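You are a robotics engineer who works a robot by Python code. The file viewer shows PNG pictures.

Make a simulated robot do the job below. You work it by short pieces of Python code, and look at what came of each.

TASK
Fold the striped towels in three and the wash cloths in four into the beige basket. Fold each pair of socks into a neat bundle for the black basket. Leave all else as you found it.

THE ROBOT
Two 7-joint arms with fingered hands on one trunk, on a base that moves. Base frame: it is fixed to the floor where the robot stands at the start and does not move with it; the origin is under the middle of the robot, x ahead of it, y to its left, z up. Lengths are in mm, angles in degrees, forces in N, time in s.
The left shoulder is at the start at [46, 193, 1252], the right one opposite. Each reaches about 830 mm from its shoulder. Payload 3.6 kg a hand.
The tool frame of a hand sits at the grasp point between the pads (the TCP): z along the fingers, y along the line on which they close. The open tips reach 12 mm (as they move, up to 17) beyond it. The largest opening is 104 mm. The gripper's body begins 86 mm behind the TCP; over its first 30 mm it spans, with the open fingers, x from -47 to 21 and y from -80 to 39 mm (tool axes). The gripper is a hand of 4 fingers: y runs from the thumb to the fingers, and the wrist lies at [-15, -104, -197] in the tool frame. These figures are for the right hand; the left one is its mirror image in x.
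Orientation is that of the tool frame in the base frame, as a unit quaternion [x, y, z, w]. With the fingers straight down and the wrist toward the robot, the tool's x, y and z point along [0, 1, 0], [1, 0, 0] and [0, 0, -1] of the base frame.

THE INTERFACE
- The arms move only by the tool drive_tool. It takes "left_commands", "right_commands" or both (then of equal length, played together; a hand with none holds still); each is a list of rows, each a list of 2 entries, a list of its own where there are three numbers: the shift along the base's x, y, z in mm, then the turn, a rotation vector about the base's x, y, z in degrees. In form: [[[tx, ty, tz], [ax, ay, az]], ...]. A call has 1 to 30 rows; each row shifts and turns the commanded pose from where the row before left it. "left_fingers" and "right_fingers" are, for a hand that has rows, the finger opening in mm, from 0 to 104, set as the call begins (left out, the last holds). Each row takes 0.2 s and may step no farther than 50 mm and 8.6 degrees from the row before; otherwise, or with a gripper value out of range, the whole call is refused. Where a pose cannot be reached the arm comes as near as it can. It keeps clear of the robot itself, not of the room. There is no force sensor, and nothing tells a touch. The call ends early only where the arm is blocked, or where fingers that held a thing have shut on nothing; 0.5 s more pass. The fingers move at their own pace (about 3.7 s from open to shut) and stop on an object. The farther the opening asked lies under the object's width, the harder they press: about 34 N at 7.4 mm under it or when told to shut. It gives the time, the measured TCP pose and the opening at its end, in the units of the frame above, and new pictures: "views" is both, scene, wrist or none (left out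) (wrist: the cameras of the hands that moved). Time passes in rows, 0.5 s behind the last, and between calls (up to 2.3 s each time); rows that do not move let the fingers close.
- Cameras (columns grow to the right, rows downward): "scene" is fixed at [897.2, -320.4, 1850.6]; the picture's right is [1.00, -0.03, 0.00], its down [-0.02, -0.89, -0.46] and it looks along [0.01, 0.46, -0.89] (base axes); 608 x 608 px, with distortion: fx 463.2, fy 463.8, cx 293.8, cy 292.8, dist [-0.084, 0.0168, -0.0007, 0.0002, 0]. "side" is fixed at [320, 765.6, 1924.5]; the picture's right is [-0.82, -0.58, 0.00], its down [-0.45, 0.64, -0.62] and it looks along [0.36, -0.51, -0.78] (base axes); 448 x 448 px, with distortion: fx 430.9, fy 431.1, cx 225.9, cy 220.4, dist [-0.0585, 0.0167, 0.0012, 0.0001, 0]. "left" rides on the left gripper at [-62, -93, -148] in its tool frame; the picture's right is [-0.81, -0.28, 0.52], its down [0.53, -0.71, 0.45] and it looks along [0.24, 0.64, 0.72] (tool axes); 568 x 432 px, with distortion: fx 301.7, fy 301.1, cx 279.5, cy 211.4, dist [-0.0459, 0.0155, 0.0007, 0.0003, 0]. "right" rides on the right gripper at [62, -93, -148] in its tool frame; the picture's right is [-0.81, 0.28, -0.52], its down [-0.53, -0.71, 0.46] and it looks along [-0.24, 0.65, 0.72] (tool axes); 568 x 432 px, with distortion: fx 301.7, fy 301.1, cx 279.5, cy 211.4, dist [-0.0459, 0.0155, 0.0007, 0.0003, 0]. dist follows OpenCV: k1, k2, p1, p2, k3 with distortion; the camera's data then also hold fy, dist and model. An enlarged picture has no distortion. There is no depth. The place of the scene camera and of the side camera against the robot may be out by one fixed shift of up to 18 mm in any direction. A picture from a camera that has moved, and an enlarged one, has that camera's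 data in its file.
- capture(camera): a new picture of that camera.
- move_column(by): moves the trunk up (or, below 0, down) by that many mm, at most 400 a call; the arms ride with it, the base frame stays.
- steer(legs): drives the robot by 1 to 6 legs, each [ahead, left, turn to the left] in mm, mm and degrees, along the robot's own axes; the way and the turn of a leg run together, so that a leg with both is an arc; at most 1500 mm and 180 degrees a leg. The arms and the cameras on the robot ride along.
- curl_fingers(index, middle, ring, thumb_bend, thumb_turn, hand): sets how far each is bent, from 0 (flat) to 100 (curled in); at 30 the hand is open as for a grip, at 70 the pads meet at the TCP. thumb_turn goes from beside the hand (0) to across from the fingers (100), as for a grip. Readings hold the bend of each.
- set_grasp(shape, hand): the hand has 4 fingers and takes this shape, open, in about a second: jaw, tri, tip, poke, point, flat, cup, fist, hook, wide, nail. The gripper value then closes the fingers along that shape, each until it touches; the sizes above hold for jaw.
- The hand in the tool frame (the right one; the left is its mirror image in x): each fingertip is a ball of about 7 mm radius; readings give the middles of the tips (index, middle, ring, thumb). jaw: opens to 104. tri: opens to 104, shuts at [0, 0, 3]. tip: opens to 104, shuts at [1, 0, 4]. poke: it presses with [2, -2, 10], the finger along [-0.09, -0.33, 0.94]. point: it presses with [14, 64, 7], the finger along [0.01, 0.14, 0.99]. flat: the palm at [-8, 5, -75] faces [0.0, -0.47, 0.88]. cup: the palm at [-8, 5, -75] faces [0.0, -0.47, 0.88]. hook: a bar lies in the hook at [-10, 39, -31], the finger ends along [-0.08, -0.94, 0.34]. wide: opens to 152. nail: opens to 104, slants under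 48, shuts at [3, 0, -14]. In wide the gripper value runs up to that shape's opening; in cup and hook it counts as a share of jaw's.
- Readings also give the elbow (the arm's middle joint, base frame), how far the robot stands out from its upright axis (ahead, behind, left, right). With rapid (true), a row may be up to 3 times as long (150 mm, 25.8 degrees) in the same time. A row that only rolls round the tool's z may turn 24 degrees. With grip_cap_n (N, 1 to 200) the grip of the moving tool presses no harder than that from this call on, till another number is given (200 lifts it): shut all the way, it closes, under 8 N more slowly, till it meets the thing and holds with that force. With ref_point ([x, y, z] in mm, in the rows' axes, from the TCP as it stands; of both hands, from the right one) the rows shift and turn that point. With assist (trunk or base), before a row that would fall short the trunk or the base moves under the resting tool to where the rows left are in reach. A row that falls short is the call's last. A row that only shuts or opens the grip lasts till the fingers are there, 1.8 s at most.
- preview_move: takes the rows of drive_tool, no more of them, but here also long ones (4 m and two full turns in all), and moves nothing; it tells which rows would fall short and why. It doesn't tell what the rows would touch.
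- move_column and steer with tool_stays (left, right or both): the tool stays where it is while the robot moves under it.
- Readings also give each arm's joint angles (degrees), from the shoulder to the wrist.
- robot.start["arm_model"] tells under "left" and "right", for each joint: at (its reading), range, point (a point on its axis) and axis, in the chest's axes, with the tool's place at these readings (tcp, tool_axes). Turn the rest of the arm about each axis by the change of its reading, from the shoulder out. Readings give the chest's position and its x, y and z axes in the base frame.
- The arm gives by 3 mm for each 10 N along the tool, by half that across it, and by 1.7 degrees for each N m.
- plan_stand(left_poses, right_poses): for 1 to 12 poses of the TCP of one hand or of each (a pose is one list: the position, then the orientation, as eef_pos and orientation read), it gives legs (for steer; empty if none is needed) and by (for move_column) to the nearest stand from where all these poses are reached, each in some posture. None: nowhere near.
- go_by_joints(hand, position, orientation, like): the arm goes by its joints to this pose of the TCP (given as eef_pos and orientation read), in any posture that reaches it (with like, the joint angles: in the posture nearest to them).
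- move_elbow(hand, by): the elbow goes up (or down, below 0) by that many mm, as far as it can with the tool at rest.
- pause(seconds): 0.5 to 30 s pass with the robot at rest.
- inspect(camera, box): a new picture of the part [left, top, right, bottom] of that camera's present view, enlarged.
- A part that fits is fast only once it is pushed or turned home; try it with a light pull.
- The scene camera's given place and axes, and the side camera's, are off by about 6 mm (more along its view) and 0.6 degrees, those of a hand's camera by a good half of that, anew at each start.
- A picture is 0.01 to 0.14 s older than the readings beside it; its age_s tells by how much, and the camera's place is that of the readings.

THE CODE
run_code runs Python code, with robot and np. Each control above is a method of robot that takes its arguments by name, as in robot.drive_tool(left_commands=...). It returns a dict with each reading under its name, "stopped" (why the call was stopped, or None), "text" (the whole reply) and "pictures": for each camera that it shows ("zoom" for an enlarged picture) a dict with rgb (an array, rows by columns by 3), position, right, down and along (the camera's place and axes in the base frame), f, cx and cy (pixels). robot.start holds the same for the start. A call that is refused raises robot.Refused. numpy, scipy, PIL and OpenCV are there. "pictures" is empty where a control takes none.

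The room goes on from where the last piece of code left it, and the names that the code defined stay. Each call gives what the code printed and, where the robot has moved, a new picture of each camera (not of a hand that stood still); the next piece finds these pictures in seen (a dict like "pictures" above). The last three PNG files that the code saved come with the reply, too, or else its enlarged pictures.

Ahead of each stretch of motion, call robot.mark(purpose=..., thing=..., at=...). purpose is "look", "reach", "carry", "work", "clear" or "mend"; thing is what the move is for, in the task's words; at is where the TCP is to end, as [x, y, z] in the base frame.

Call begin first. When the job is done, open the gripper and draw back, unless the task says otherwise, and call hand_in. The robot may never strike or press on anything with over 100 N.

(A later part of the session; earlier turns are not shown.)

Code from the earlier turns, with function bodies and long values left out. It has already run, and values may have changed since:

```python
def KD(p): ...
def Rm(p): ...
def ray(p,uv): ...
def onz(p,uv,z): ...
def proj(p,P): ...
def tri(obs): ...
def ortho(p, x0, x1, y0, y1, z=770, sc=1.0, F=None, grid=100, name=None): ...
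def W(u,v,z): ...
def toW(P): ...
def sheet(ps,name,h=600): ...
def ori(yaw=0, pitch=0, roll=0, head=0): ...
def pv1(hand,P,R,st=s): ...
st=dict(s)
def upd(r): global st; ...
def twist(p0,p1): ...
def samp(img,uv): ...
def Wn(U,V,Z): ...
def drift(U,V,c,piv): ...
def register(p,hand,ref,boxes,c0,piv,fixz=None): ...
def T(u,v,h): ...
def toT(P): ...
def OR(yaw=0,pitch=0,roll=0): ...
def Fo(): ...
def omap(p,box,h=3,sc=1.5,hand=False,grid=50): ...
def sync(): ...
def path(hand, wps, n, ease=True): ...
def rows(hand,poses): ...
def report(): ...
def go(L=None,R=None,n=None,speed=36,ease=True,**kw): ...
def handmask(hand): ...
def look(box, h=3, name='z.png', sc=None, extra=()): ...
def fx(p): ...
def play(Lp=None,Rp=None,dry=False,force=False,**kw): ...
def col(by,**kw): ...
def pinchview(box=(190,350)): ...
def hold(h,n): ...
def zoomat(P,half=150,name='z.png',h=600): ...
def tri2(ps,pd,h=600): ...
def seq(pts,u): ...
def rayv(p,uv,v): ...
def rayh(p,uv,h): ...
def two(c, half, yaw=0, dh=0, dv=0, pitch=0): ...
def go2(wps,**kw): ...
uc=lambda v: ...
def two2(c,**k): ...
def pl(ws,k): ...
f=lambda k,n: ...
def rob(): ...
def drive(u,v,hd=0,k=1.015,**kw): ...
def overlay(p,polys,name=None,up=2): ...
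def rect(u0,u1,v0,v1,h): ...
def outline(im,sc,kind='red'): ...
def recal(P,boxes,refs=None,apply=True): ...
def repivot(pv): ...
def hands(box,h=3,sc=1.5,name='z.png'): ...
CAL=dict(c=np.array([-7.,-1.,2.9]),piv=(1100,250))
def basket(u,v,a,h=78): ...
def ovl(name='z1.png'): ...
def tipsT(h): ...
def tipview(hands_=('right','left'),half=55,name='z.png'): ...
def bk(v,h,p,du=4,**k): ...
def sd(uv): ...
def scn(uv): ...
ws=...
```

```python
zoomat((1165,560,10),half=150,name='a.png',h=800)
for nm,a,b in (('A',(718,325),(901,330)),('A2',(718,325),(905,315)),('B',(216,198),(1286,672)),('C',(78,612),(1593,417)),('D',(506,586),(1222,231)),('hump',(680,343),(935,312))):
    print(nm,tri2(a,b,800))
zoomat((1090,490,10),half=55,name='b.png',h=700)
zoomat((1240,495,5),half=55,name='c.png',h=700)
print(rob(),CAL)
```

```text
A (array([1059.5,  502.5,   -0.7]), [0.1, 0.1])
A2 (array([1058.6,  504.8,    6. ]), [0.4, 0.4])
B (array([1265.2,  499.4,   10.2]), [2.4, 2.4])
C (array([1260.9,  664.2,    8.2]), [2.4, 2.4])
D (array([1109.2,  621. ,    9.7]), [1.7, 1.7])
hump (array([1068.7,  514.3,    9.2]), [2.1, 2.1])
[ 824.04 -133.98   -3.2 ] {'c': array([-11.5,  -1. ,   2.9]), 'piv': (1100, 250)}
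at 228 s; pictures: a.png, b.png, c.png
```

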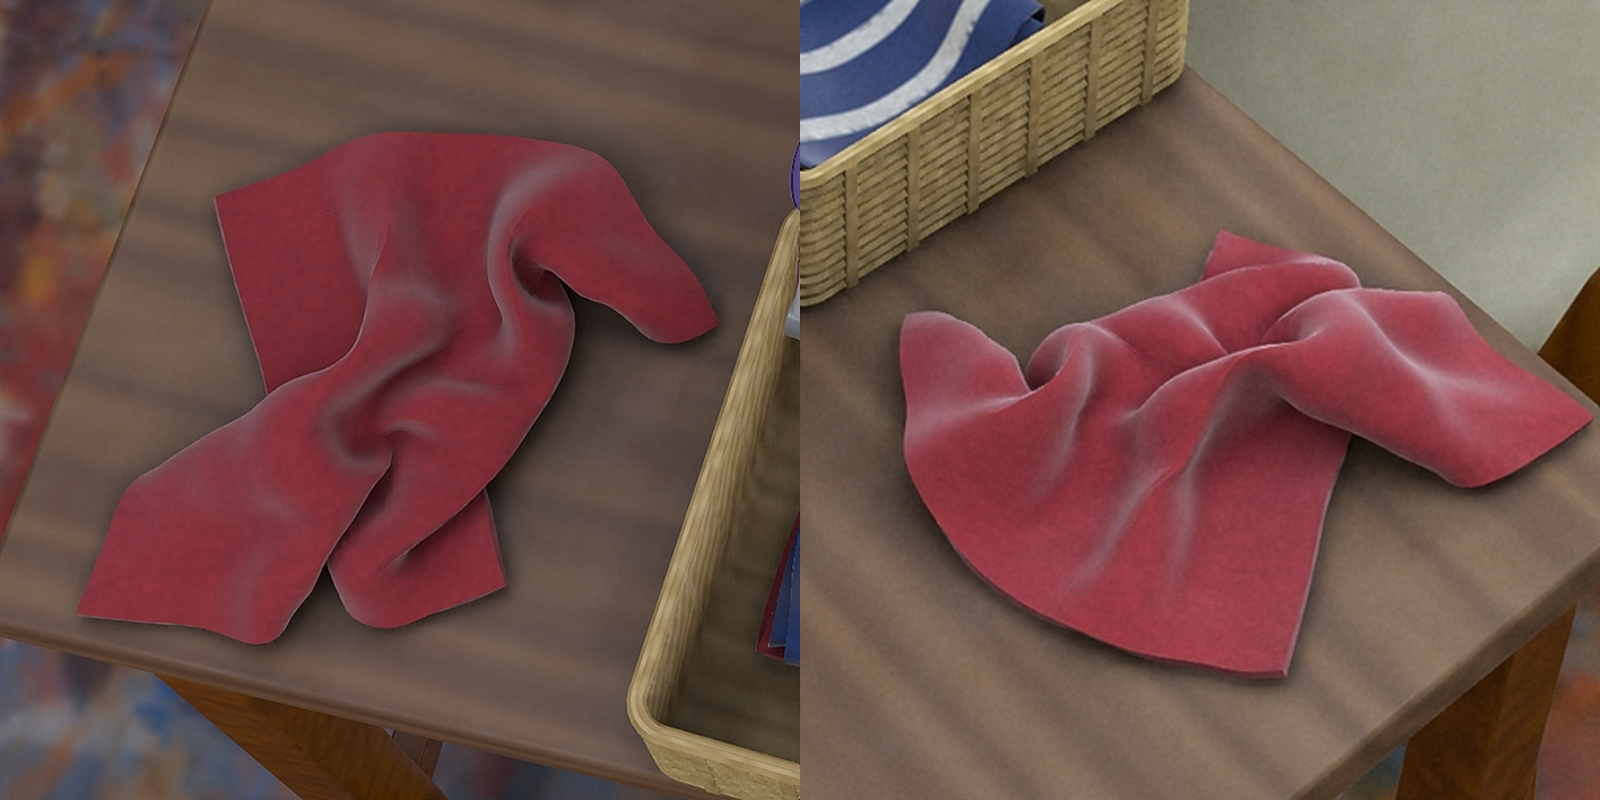

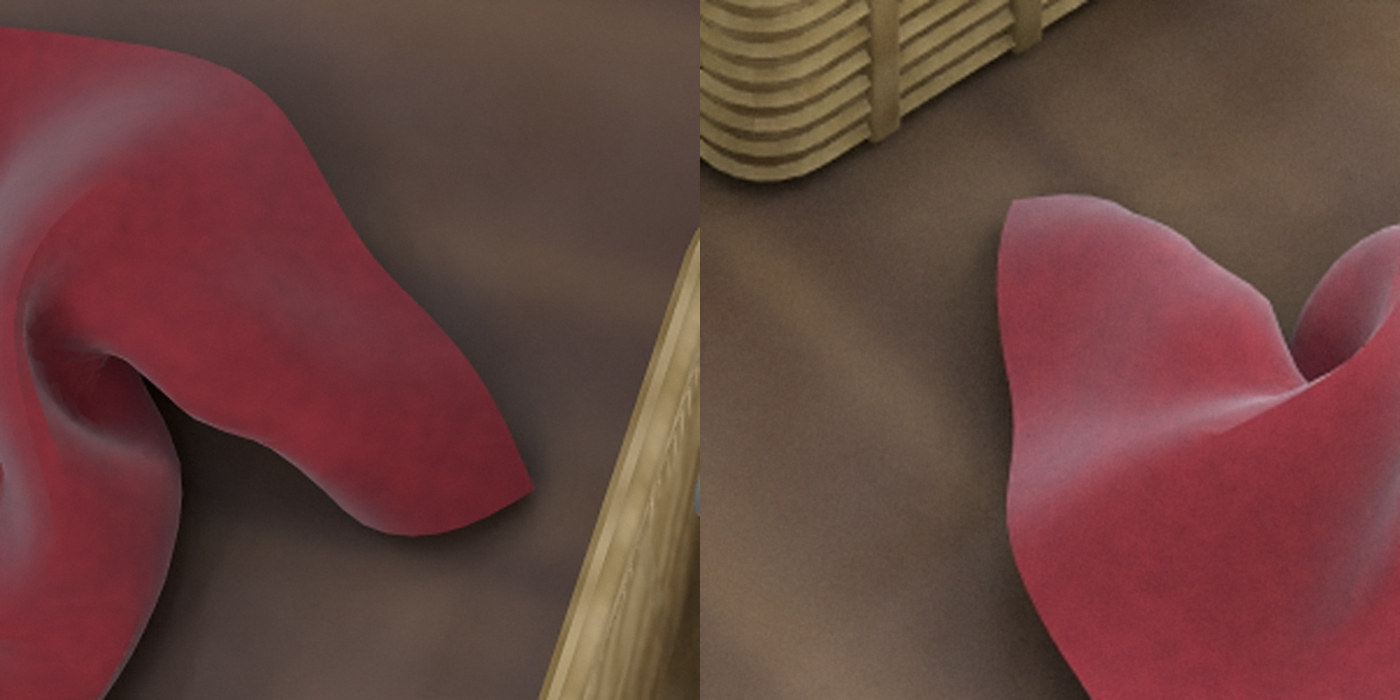

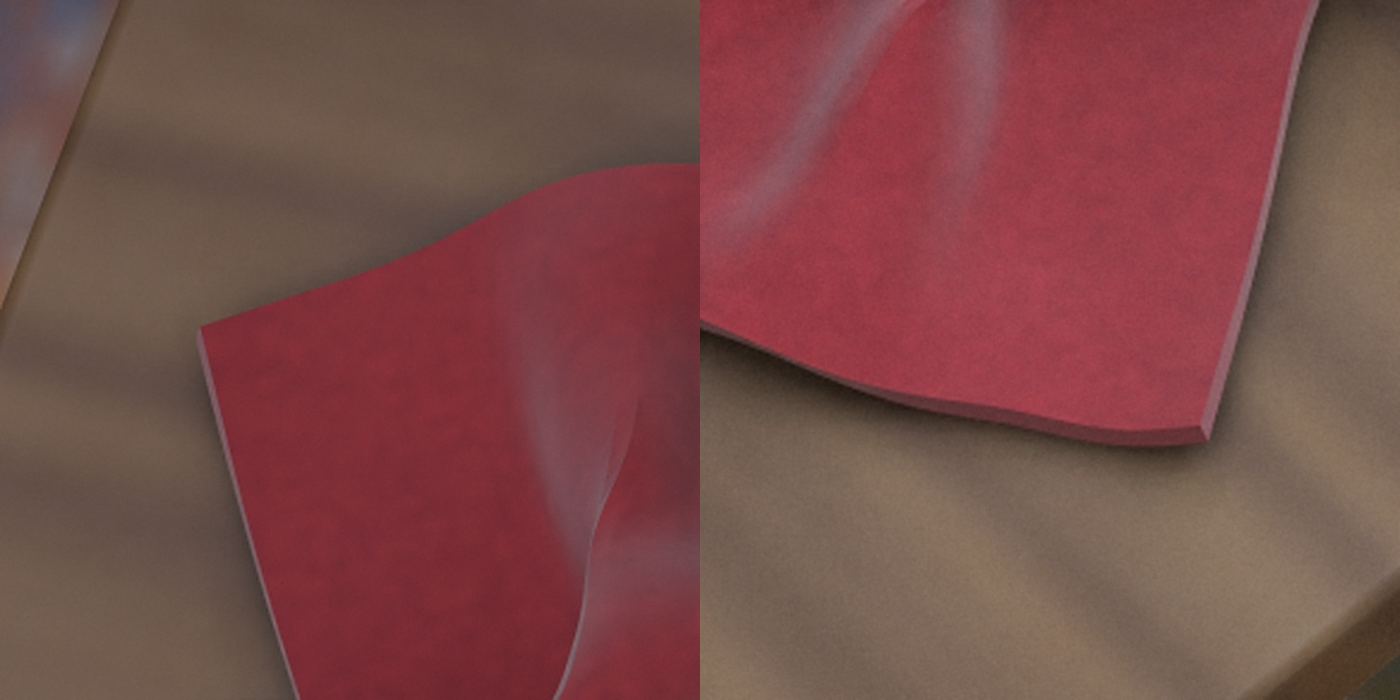

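```python
robot.mark(purpose="reach",thing="red wash cloth",at=list(map(float,T(1085,488,12))))
r=drive(1140,-132,0)
P={h:robot.capture(camera=h)['pictures'][h] for h in ('left','right')}
look((1000,1310,400,700),h=4,name='b.png',sc=1.5,extra=('left','right'))
```

```text
STOPPED: stopped in leg 1: the robot was blocked (the scanner: something stands in the base's way); the commanded pose is now the measured one
leg [  11.  -320.6    3.2] robot [1033.17 -136.16   -1.  ]
left T [962.8 521.8 160.1] err [0. 0. 0.] rot [0. 0. 0.] w 42.3 tips h [149.2, 148.9, 153.7, 150.1]
right T [1148.2  519.1  159.6] err [0. 0. 0.] rot [0. 0. 0.] w 42.9 tips h [148.5, 148.9, 152.4, 148.7]
at 235 s; pictures: scene, right, left, side, b.png
```

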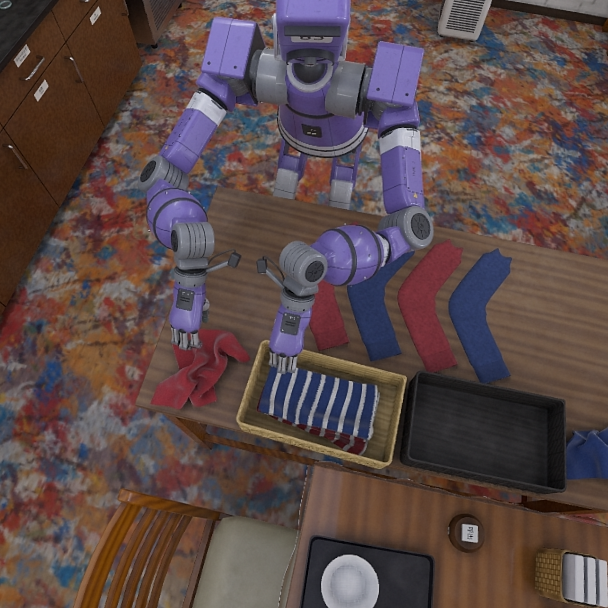

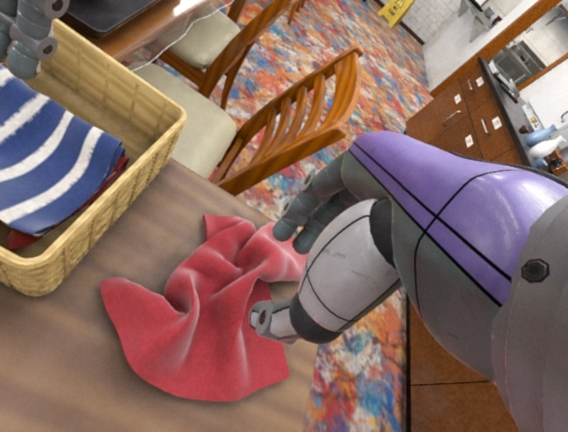

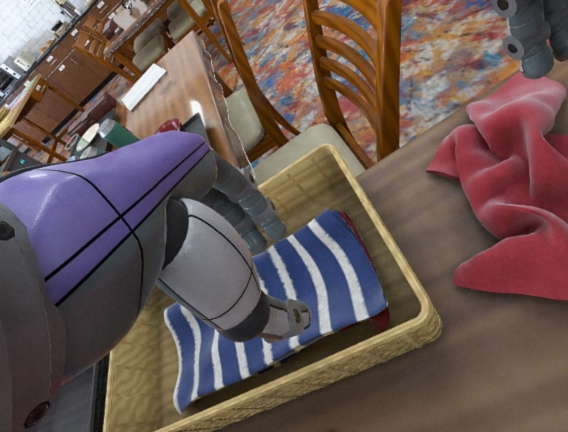

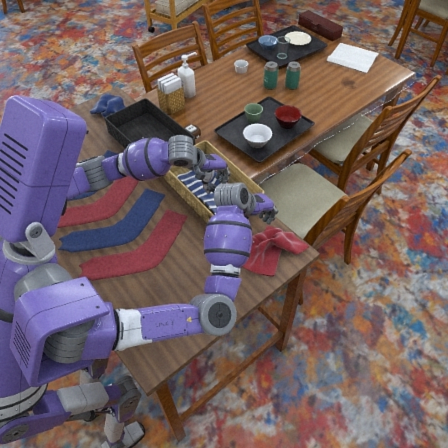

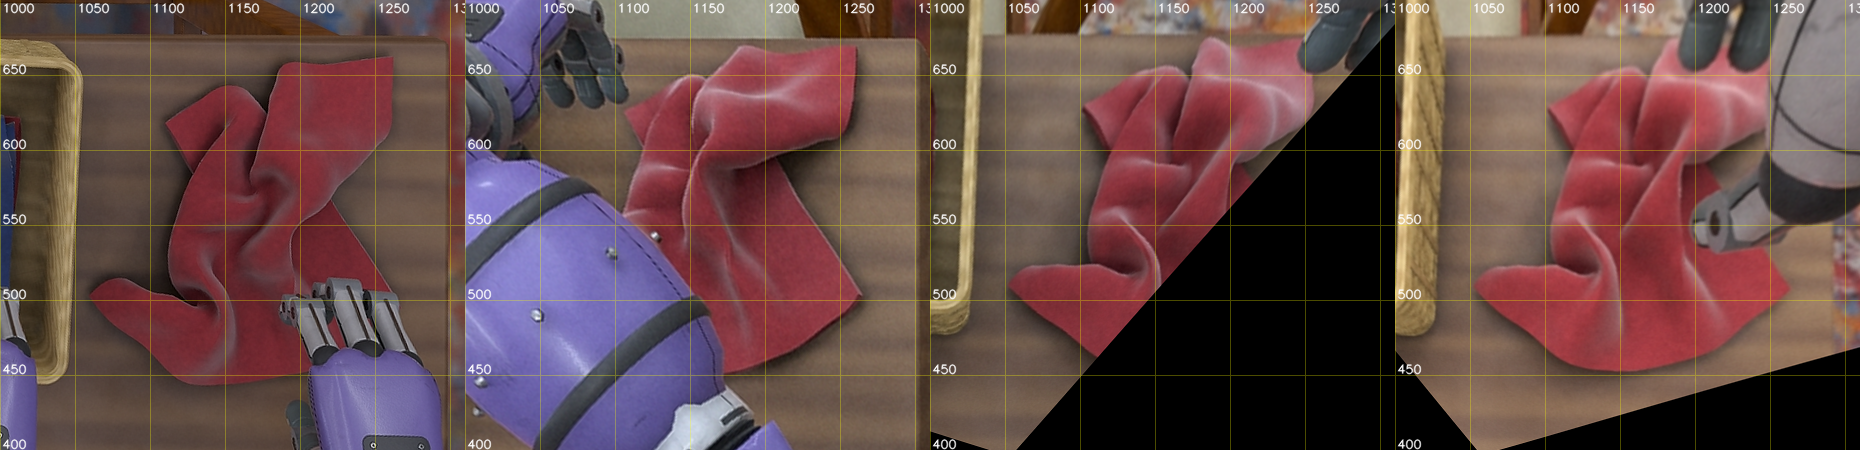

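```python
CAL['c']=np.array([-16.5,5.5,2.9]);sync()
look((1000,1310,400,700),h=4,name='b.png',sc=1.5,extra=('left','right'))
print(rob());report()
def pv(L=None,R=None,n=20):
    a={}
    if L is not None:a['left_commands']=rows('left',path('left',L,n,False))
    if R is not None:a['right_commands']=rows('right',path('right',R,n,False))
    t=robot.preview_move(**a)['text'];print(' | '.join(l for l in t.split('\n') if 'fingertips' not in l))
pv([(1085,488,60,-25,0,0),(1085,488,12,-25,0,0)],[(1240,643,60,0,12,0),(1240,643,12,0,12,0)])
pv([(1085,488,12,-25,0,0),(1062,245,12,5,0,0)],[(1240,643,12,0,12,0),(1262,445,12,0,5,0)],30)
pv([(1062,445,12,-20,0,0)],[(1262,245,12,0,0,0)],30)
```

```text
[1037.84 -142.9    -1.  ]
left T [967.4 515.1 160.1] err [0. 0. 0.] rot [0. 0. 0.] w 42.3 tips h [149.2, 148.9, 153.7, 150.1]
right T [1152.8  512.4  159.6] err [0. 0. 0.] rot [0. 0. 0.] w 42.9 tips h [148.5, 148.9, 152.4, 148.7]
every row is in reach
every row is in reach
every row is in reach
at 235 s; pictures: scene, side, b.png
```

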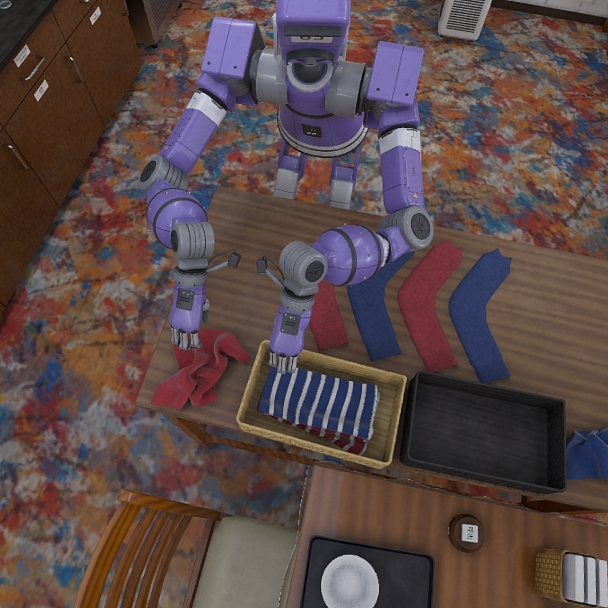

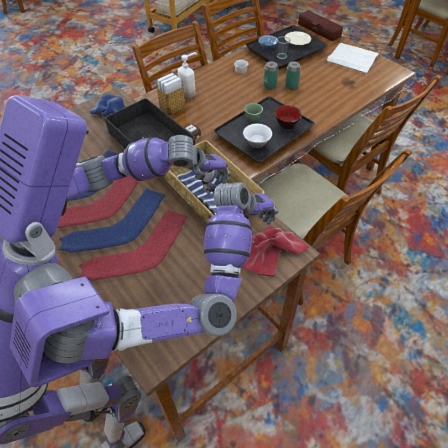

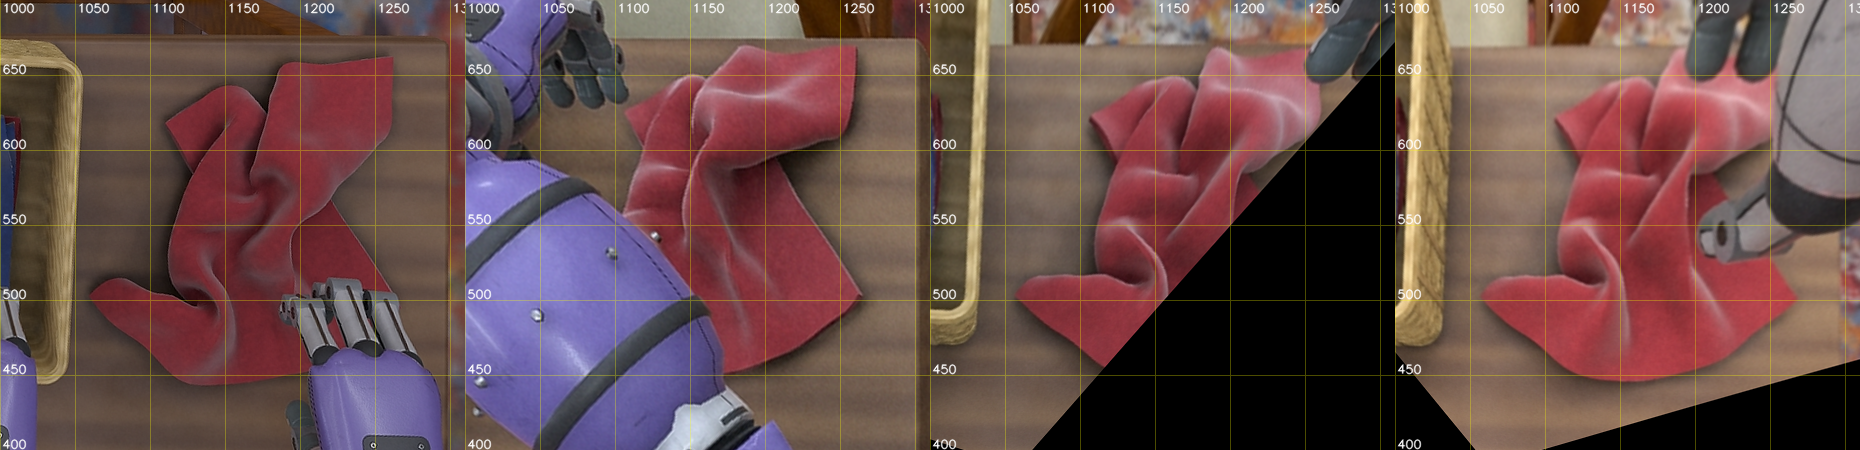

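```python
pv([(1093,490,12,-25,0,0),(1051,212,12,10,0,0)],[(1232,640,12,0,10,0),(1249,414,12,0,3,0)],30)
go([(1050,503,125,-14,0,0),(1090,491,70,-24,0,0),(1093,490,30,-25,0,0)],[(1205,590,120,0,7,0),(1231,637,66,0,10,0),(1232,640,32,0,10,0)],n=10,lf=0,rf=0)
go([(1093,490,12.5,-25,0,0)],[(1232,640,12.5,0,10,0)],n=4)
zoomat((1165,560,10),half=150,name='a.png',h=700)
```

```text
every row is in reach
left T [1093.   489.6   30.1] err [-0.  -0.4  0.1] rot [0.2 0.2 0.2] w 0.0 tips h [19.2, 21.0, 21.4, 23.4]
right T [1231.4  639.9   31.6] err [-0.6 -0.1 -0.4] rot [-0.2 -0.1  0. ] w 0.0 tips h [21.7, 22.1, 24.1, 24.2]
left T [1093.3  490.3   14.3] err [0.3 0.3 1.8] rot [-0.   0.3  0.1] w 0.0 tips h [4.8, 4.6, 5.6, 10.8]
right T [1232.4  639.6   13.6] err [ 0.4 -0.4  1.1] rot [-0.3 -0.   0. ] w 0.0 tips h [4.6, 2.5, 5.2, 7.8]
at 239 s; pictures: scene, right, left, side, a.png
```

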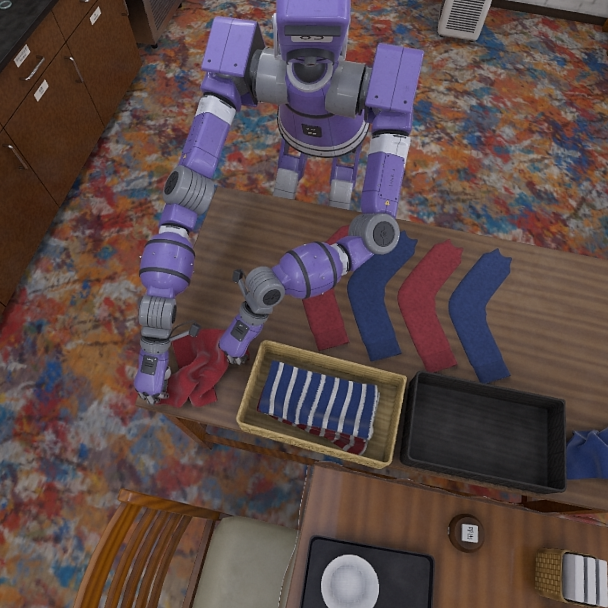

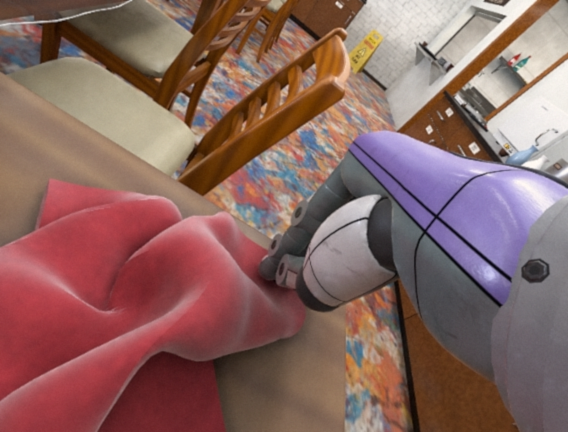

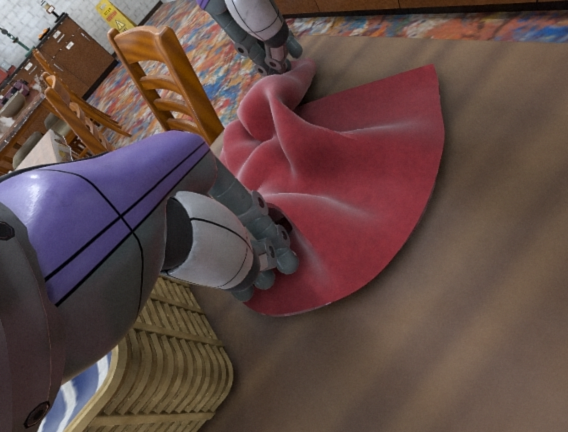

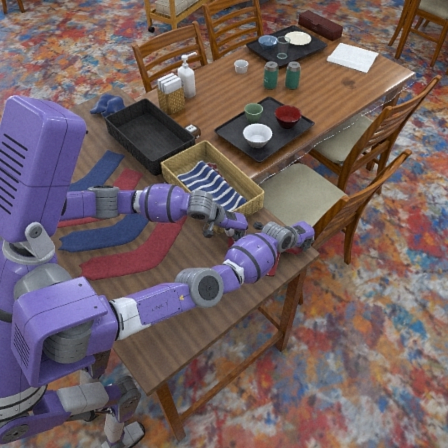

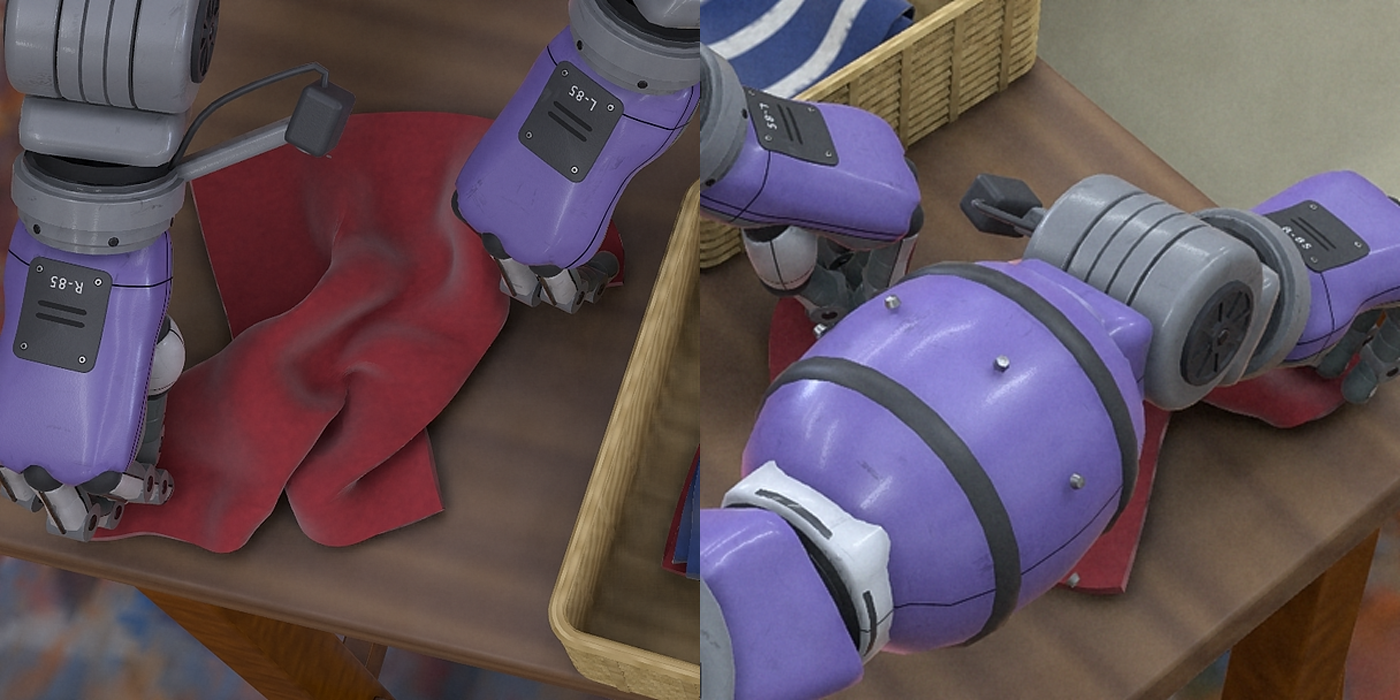

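```python
robot.mark(purpose="work",thing="red wash cloth",at=list(map(float,T(1051,212,12))))
go([(1076,410,12.3,-10,0,0),(1062,320,12.3,3,0,0),(1052,215,12.3,10,0,0)],[(1234,615,11.8,0,10,0),(1241,533,11.8,0,8,0),(1248,416,11.8,0,5,0)],n=15)
look((1000,1310,160,470),h=4,name='b.png',sc=2.2,extra=('left',))
```

```text
left T [1052.2  215.4   13. ] err [0.2 0.4 0.7] rot [0.  0.1 0.3] w 0.0 tips h [3.5, 4.0, 4.3, 9.5]
right T [1247.9  416.1   13.1] err [-0.1  0.1  1.3] rot [-0.3  0.3 -0.2] w 0.0 tips h [4.3, 1.9, 4.9, 6.5]
at 242 s; pictures: scene, right, left, side
```

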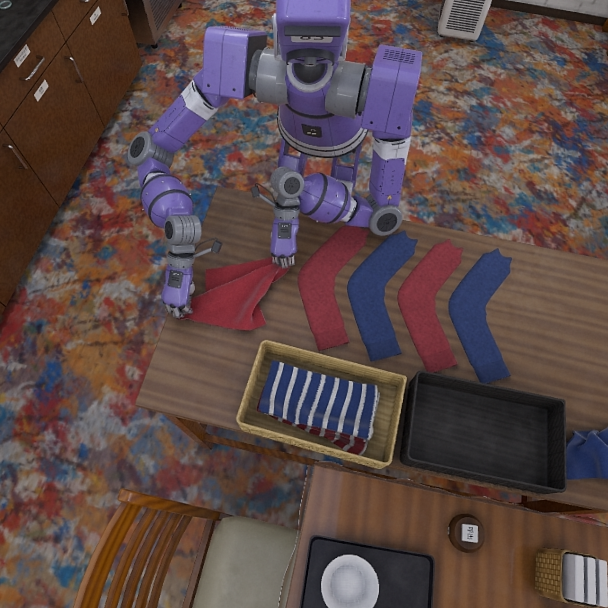

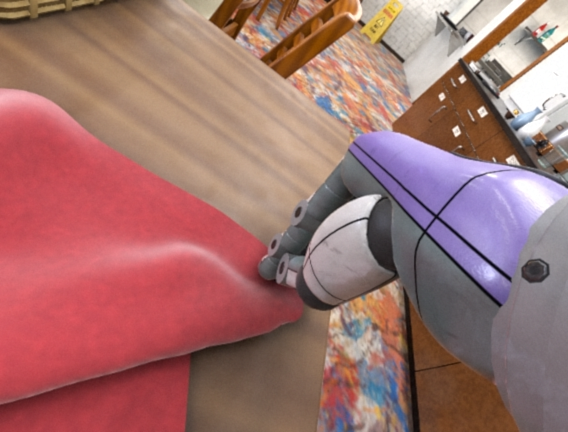

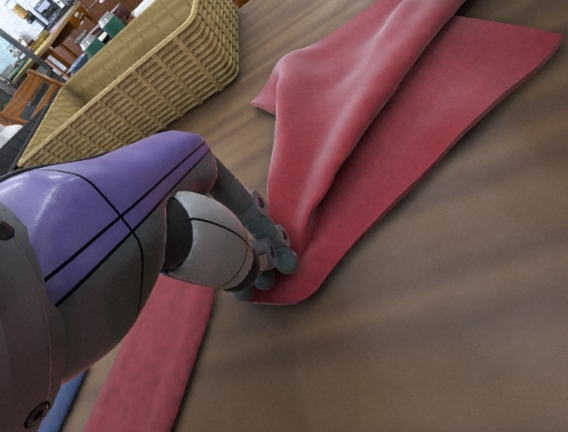

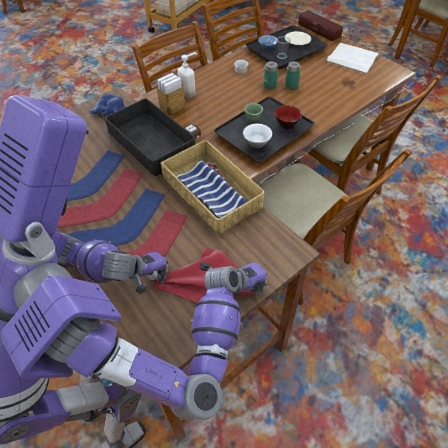

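```python
look((1000,1310,160,470),h=4,name='b.png',sc=2.0,extra=('left',))
zoomat((1150,330,10),half=170,name='a.png',h=800)
```

```text
at 242 s; pictures: b.png, a.png
```

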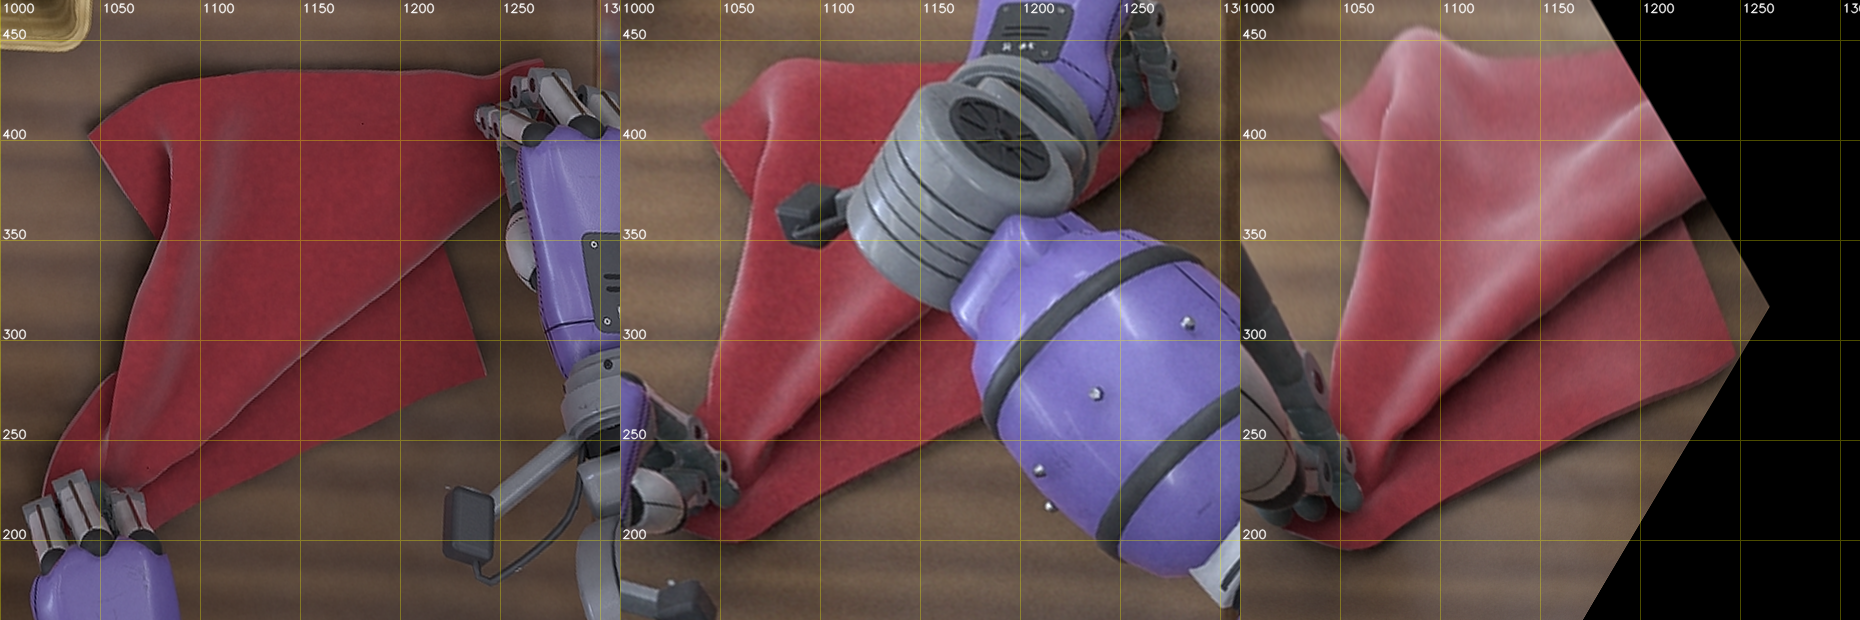

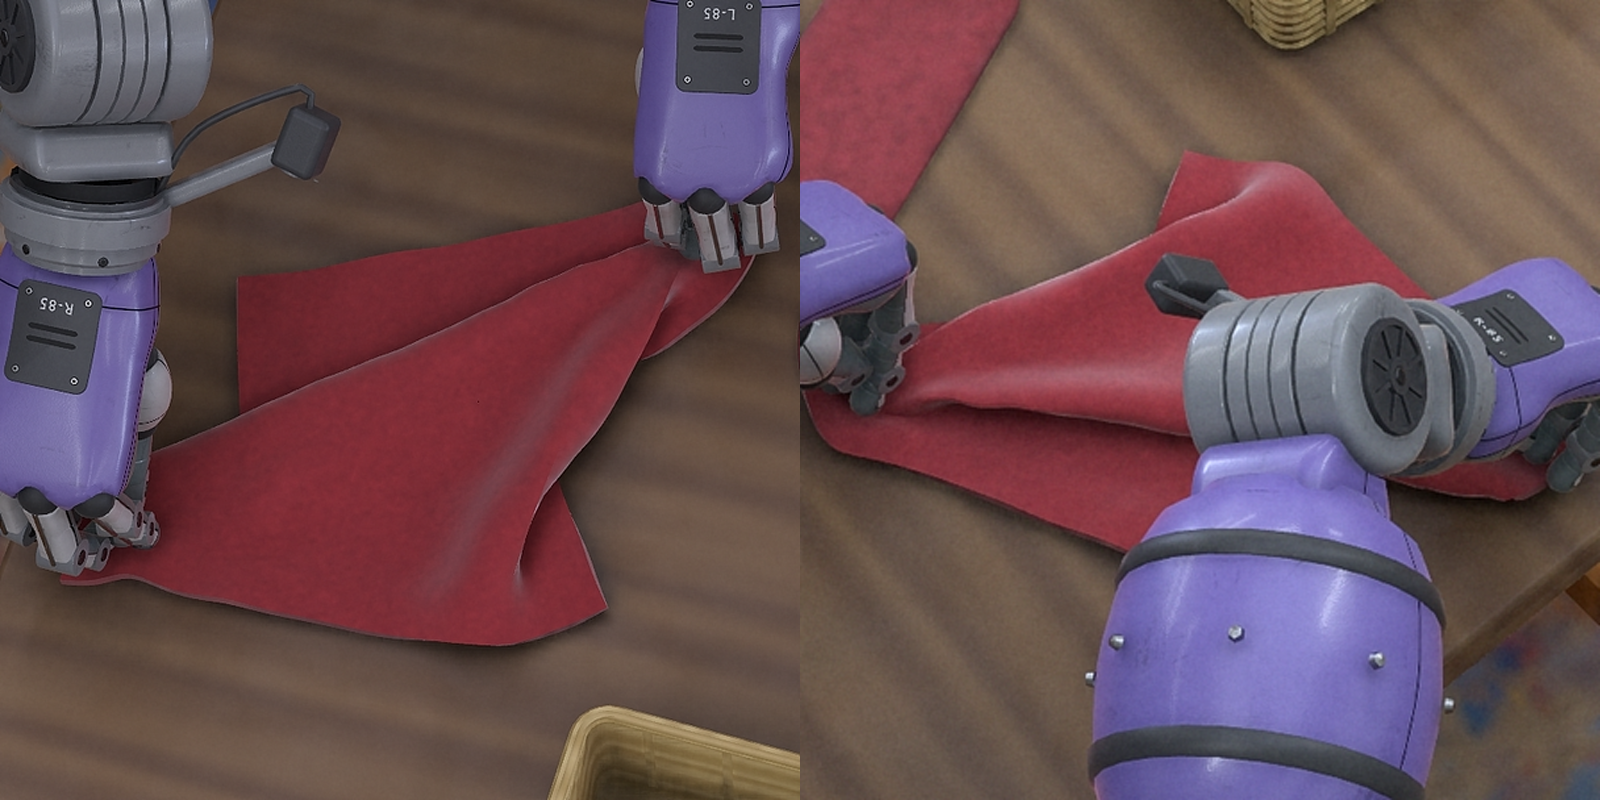

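```python
robot.mark(purpose="reach",thing="red wash cloth",at=list(map(float,T(1206,294,12))))
pv([(1066,398,12,-5,0,0),(1048,402,12,-20,0,0)],[(1206,294,12,20,0,0),(1250,197,12,0,0,0)],30)
go([(1051,222,40,8,0,0),(1052,290,58,2,0,0),(1062,385,48,-4,0,0),(1065,398,26,-5,0,0),(1065,398,12.3,-5,0,0)],
   [(1248,411,40,3,4,0),(1243,350,58,13,2,0),(1213,299,46,19,0,0),(1206,294,26,20,0,0),(1206,294,12.3,20,0,0)],n=11)
look((1000,1310,160,470),h=4,name='b.png',sc=2.0,extra=('left',))
```

```text
right hand would fall short: row 28, 29, 30 (row 28: joint 4 at its end (1 is at the shoulder); short by 6.0 mm and 1.0 degrees; the last pose is in reach with the trunk moved by 50.0 mm; with assist the robot looks for a place from which the rows are in reach)
left T [1065.   398.4   13.1] err [0.  0.4 0.8] rot [-0.2  0.   0.2] w 0.0 tips h [3.0, 4.2, 5.3, 10.5]
right T [1205.3  295.    13.9] err [-0.7  1.   1.6] rot [-0.3 -0.1  0. ] w 0.0 tips h [5.2, 2.4, 6.3, 7.6]
at 245 s; pictures: scene, right, left, side, b.png
```

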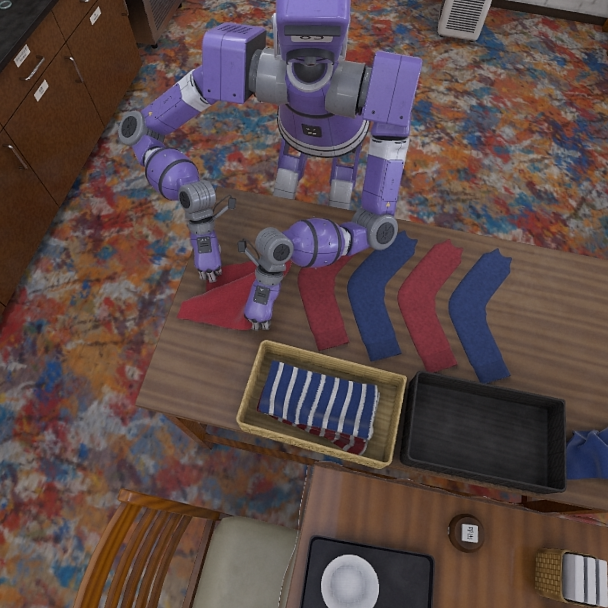

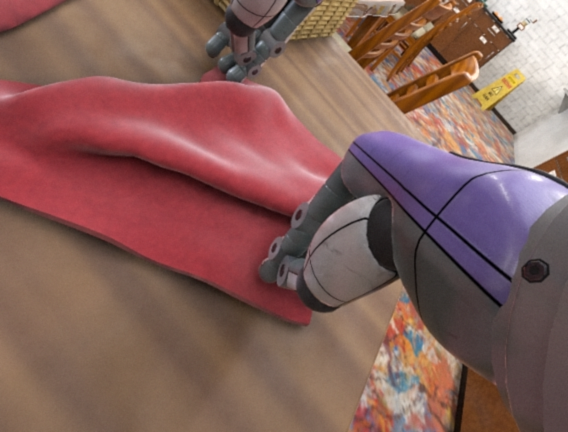

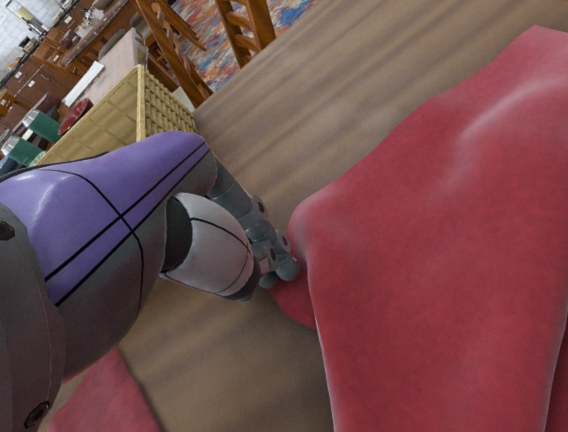

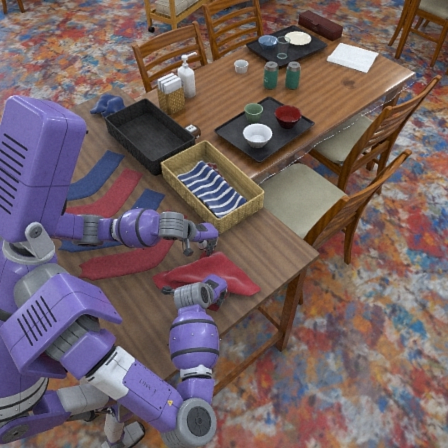

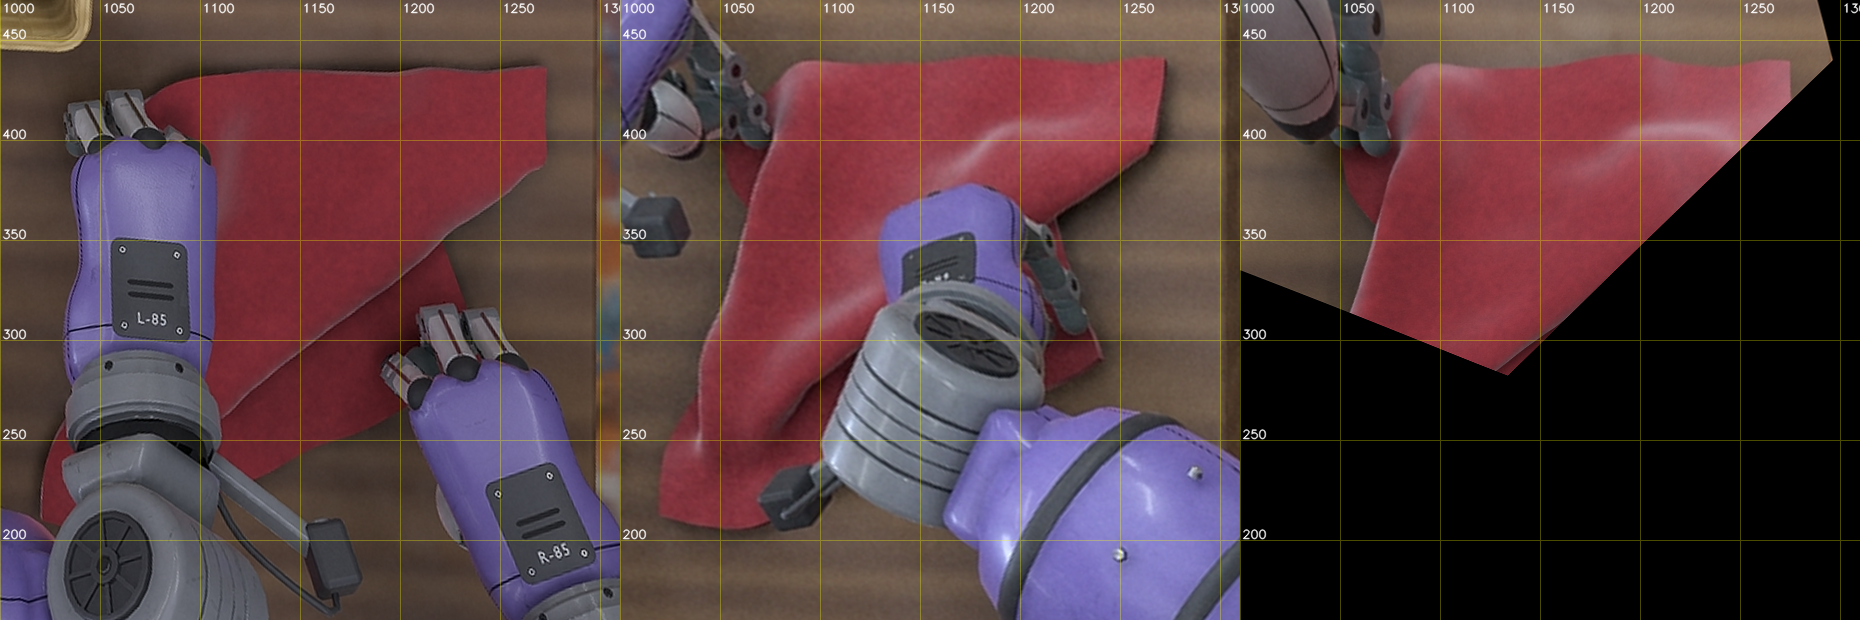

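```python
robot.mark(purpose="work",thing="red wash cloth",at=list(map(float,T(1249,212,12))))
go([(1046,412,11.8,-18,0,0)],[(1249,212,12.2,2,-4,0)],n=9)
look((990,1310,150,470),h=4,name='b.png',sc=1.9,extra=('left',))
```

```text
left T [1045.5  412.4   12.1] err [-0.5  0.4  0.3] rot [-0.3 -0.2  0. ] w 0.0 tips h [4.1, 2.4, 3.9, 10.6]
right T [1248.2  212.9   13.6] err [-0.8  0.9  1.4] rot [-0.4  0.   0.1] w 0.0 tips h [5.7, 2.1, 6.3, 7.5]
at 248 s; pictures: scene, right, left, side, b.png
```

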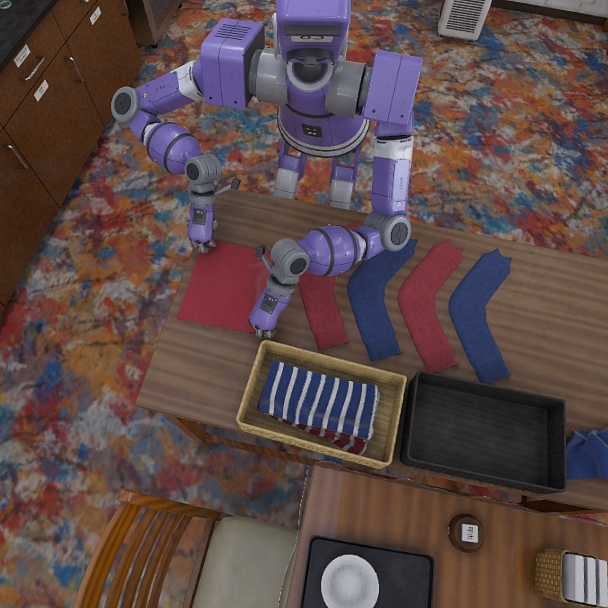

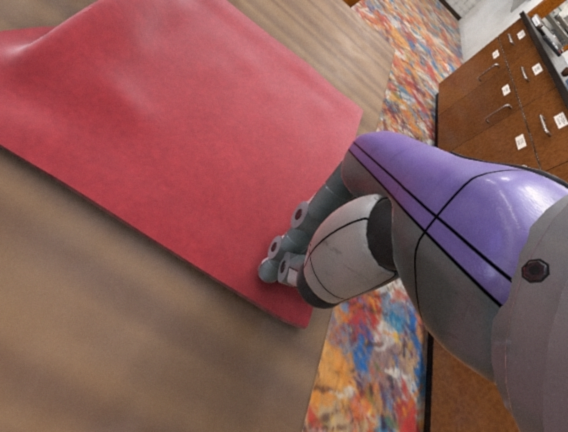

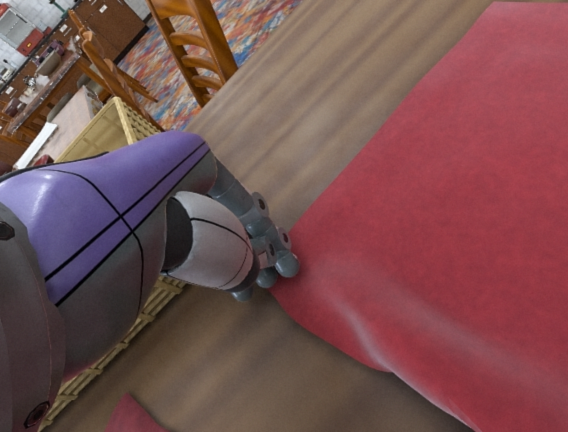

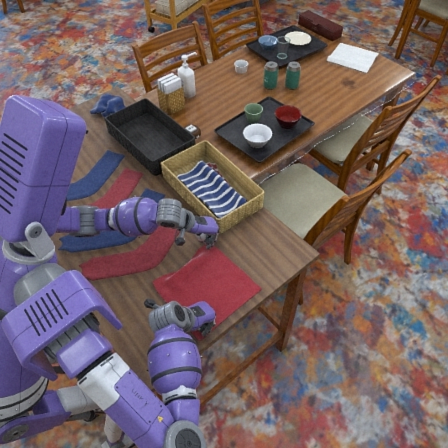

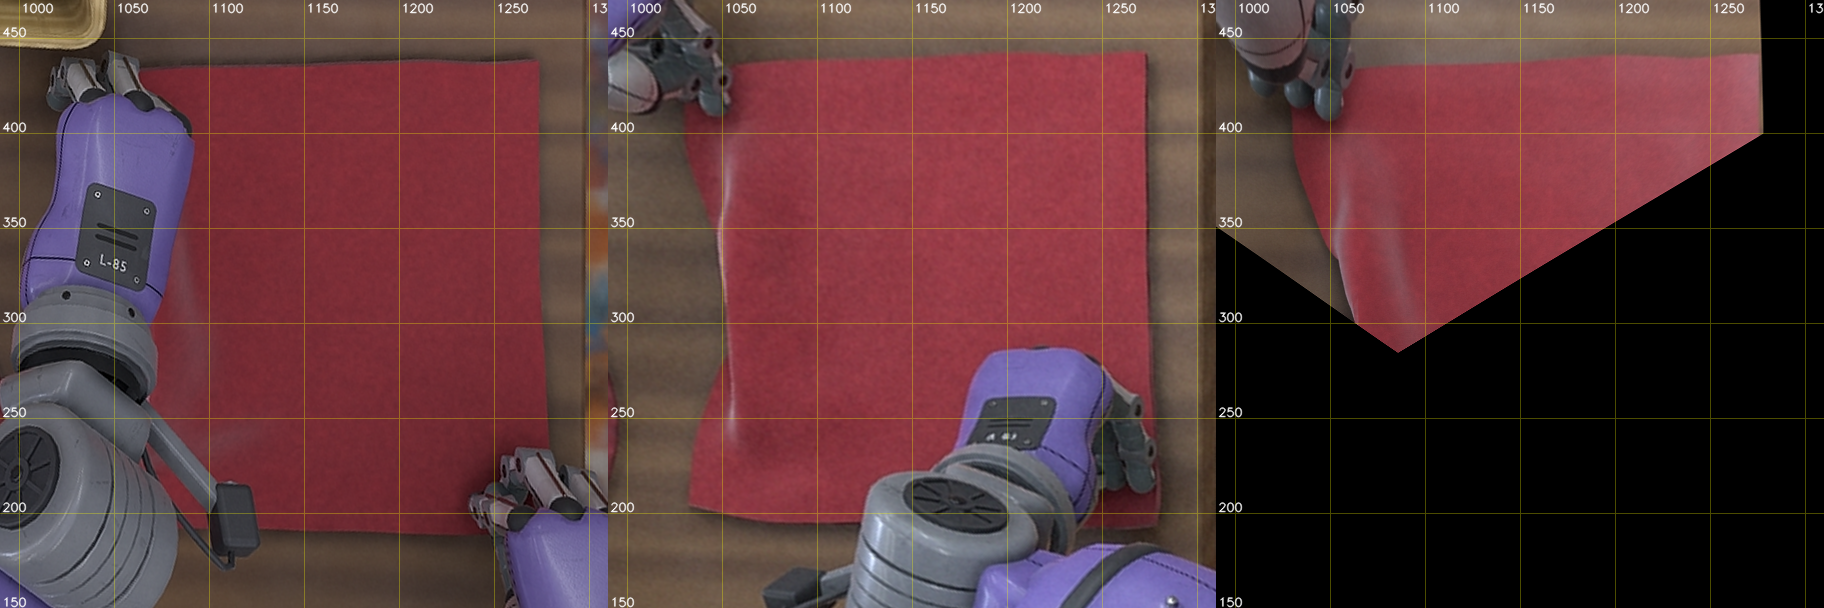

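```python
z1=robot.inspect(camera='side',box=[145,235,235,325])['pictures']['zoom']
z2=robot.inspect(camera='left',box=[240,232,540,431])['pictures']['zoom']
z3=robot.inspect(camera='right',box=[0,0,200,160])['pictures']['zoom']
sheet([z1,z2,z3],'a.png',520)
```

```text
at 250 s; pictures: a.png
```

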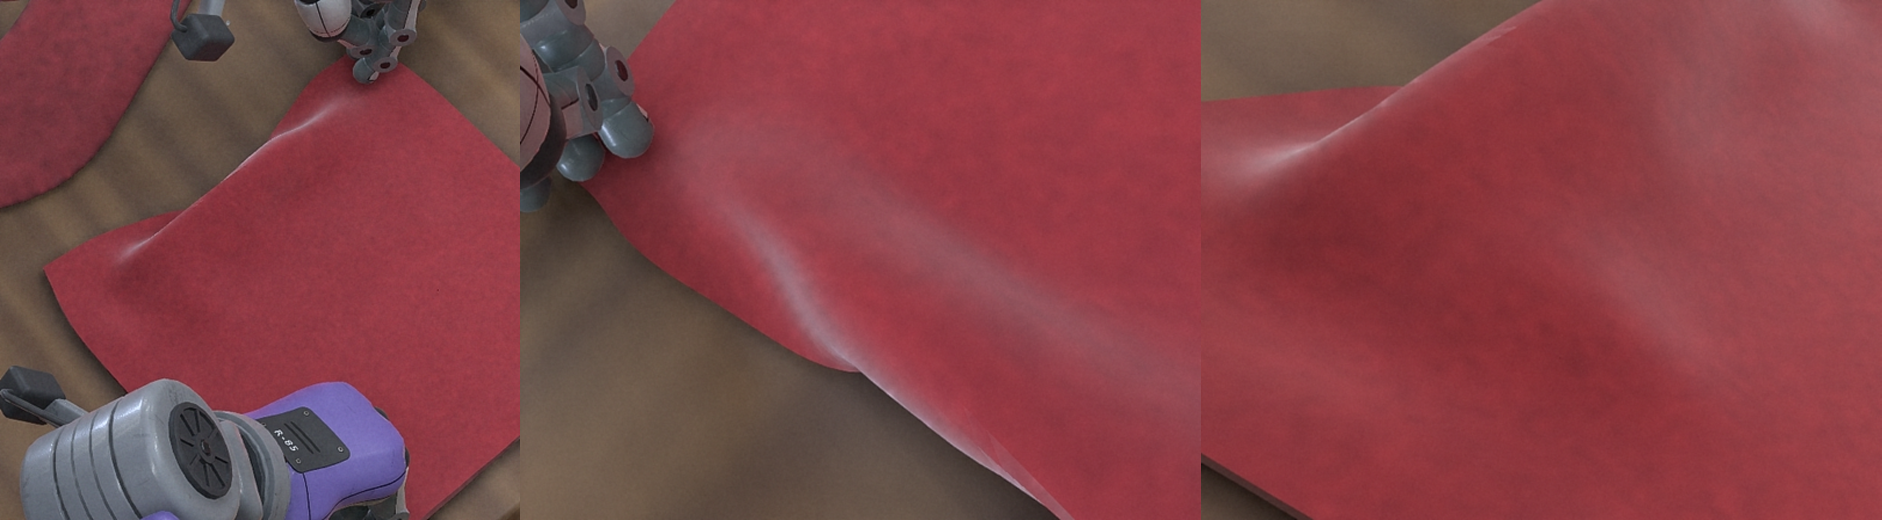

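```python
pv(None,[(1235,216,45,12,-2,0),(1120,218,55,50,0,0),(1056,213,40,66,0,0),(1051,212,12.3,68,0,0),(1046,196,12.3,68,0,0)],30)
print(toT(st['left_elbow']) if 'left_elbow' in st else [k for k in st])
```

```text
right hand would fall short: row 2, 3 (row 2: joint 4 at its end (1 is at the shoulder); short by 12.0 mm and 3.0 degrees; another posture of the arm reaches the last pose; with assist the robot looks for a place from which the rows are in reach)
[793.15 132.44 126.  ]
at 252 s; pictures: scene, side
```

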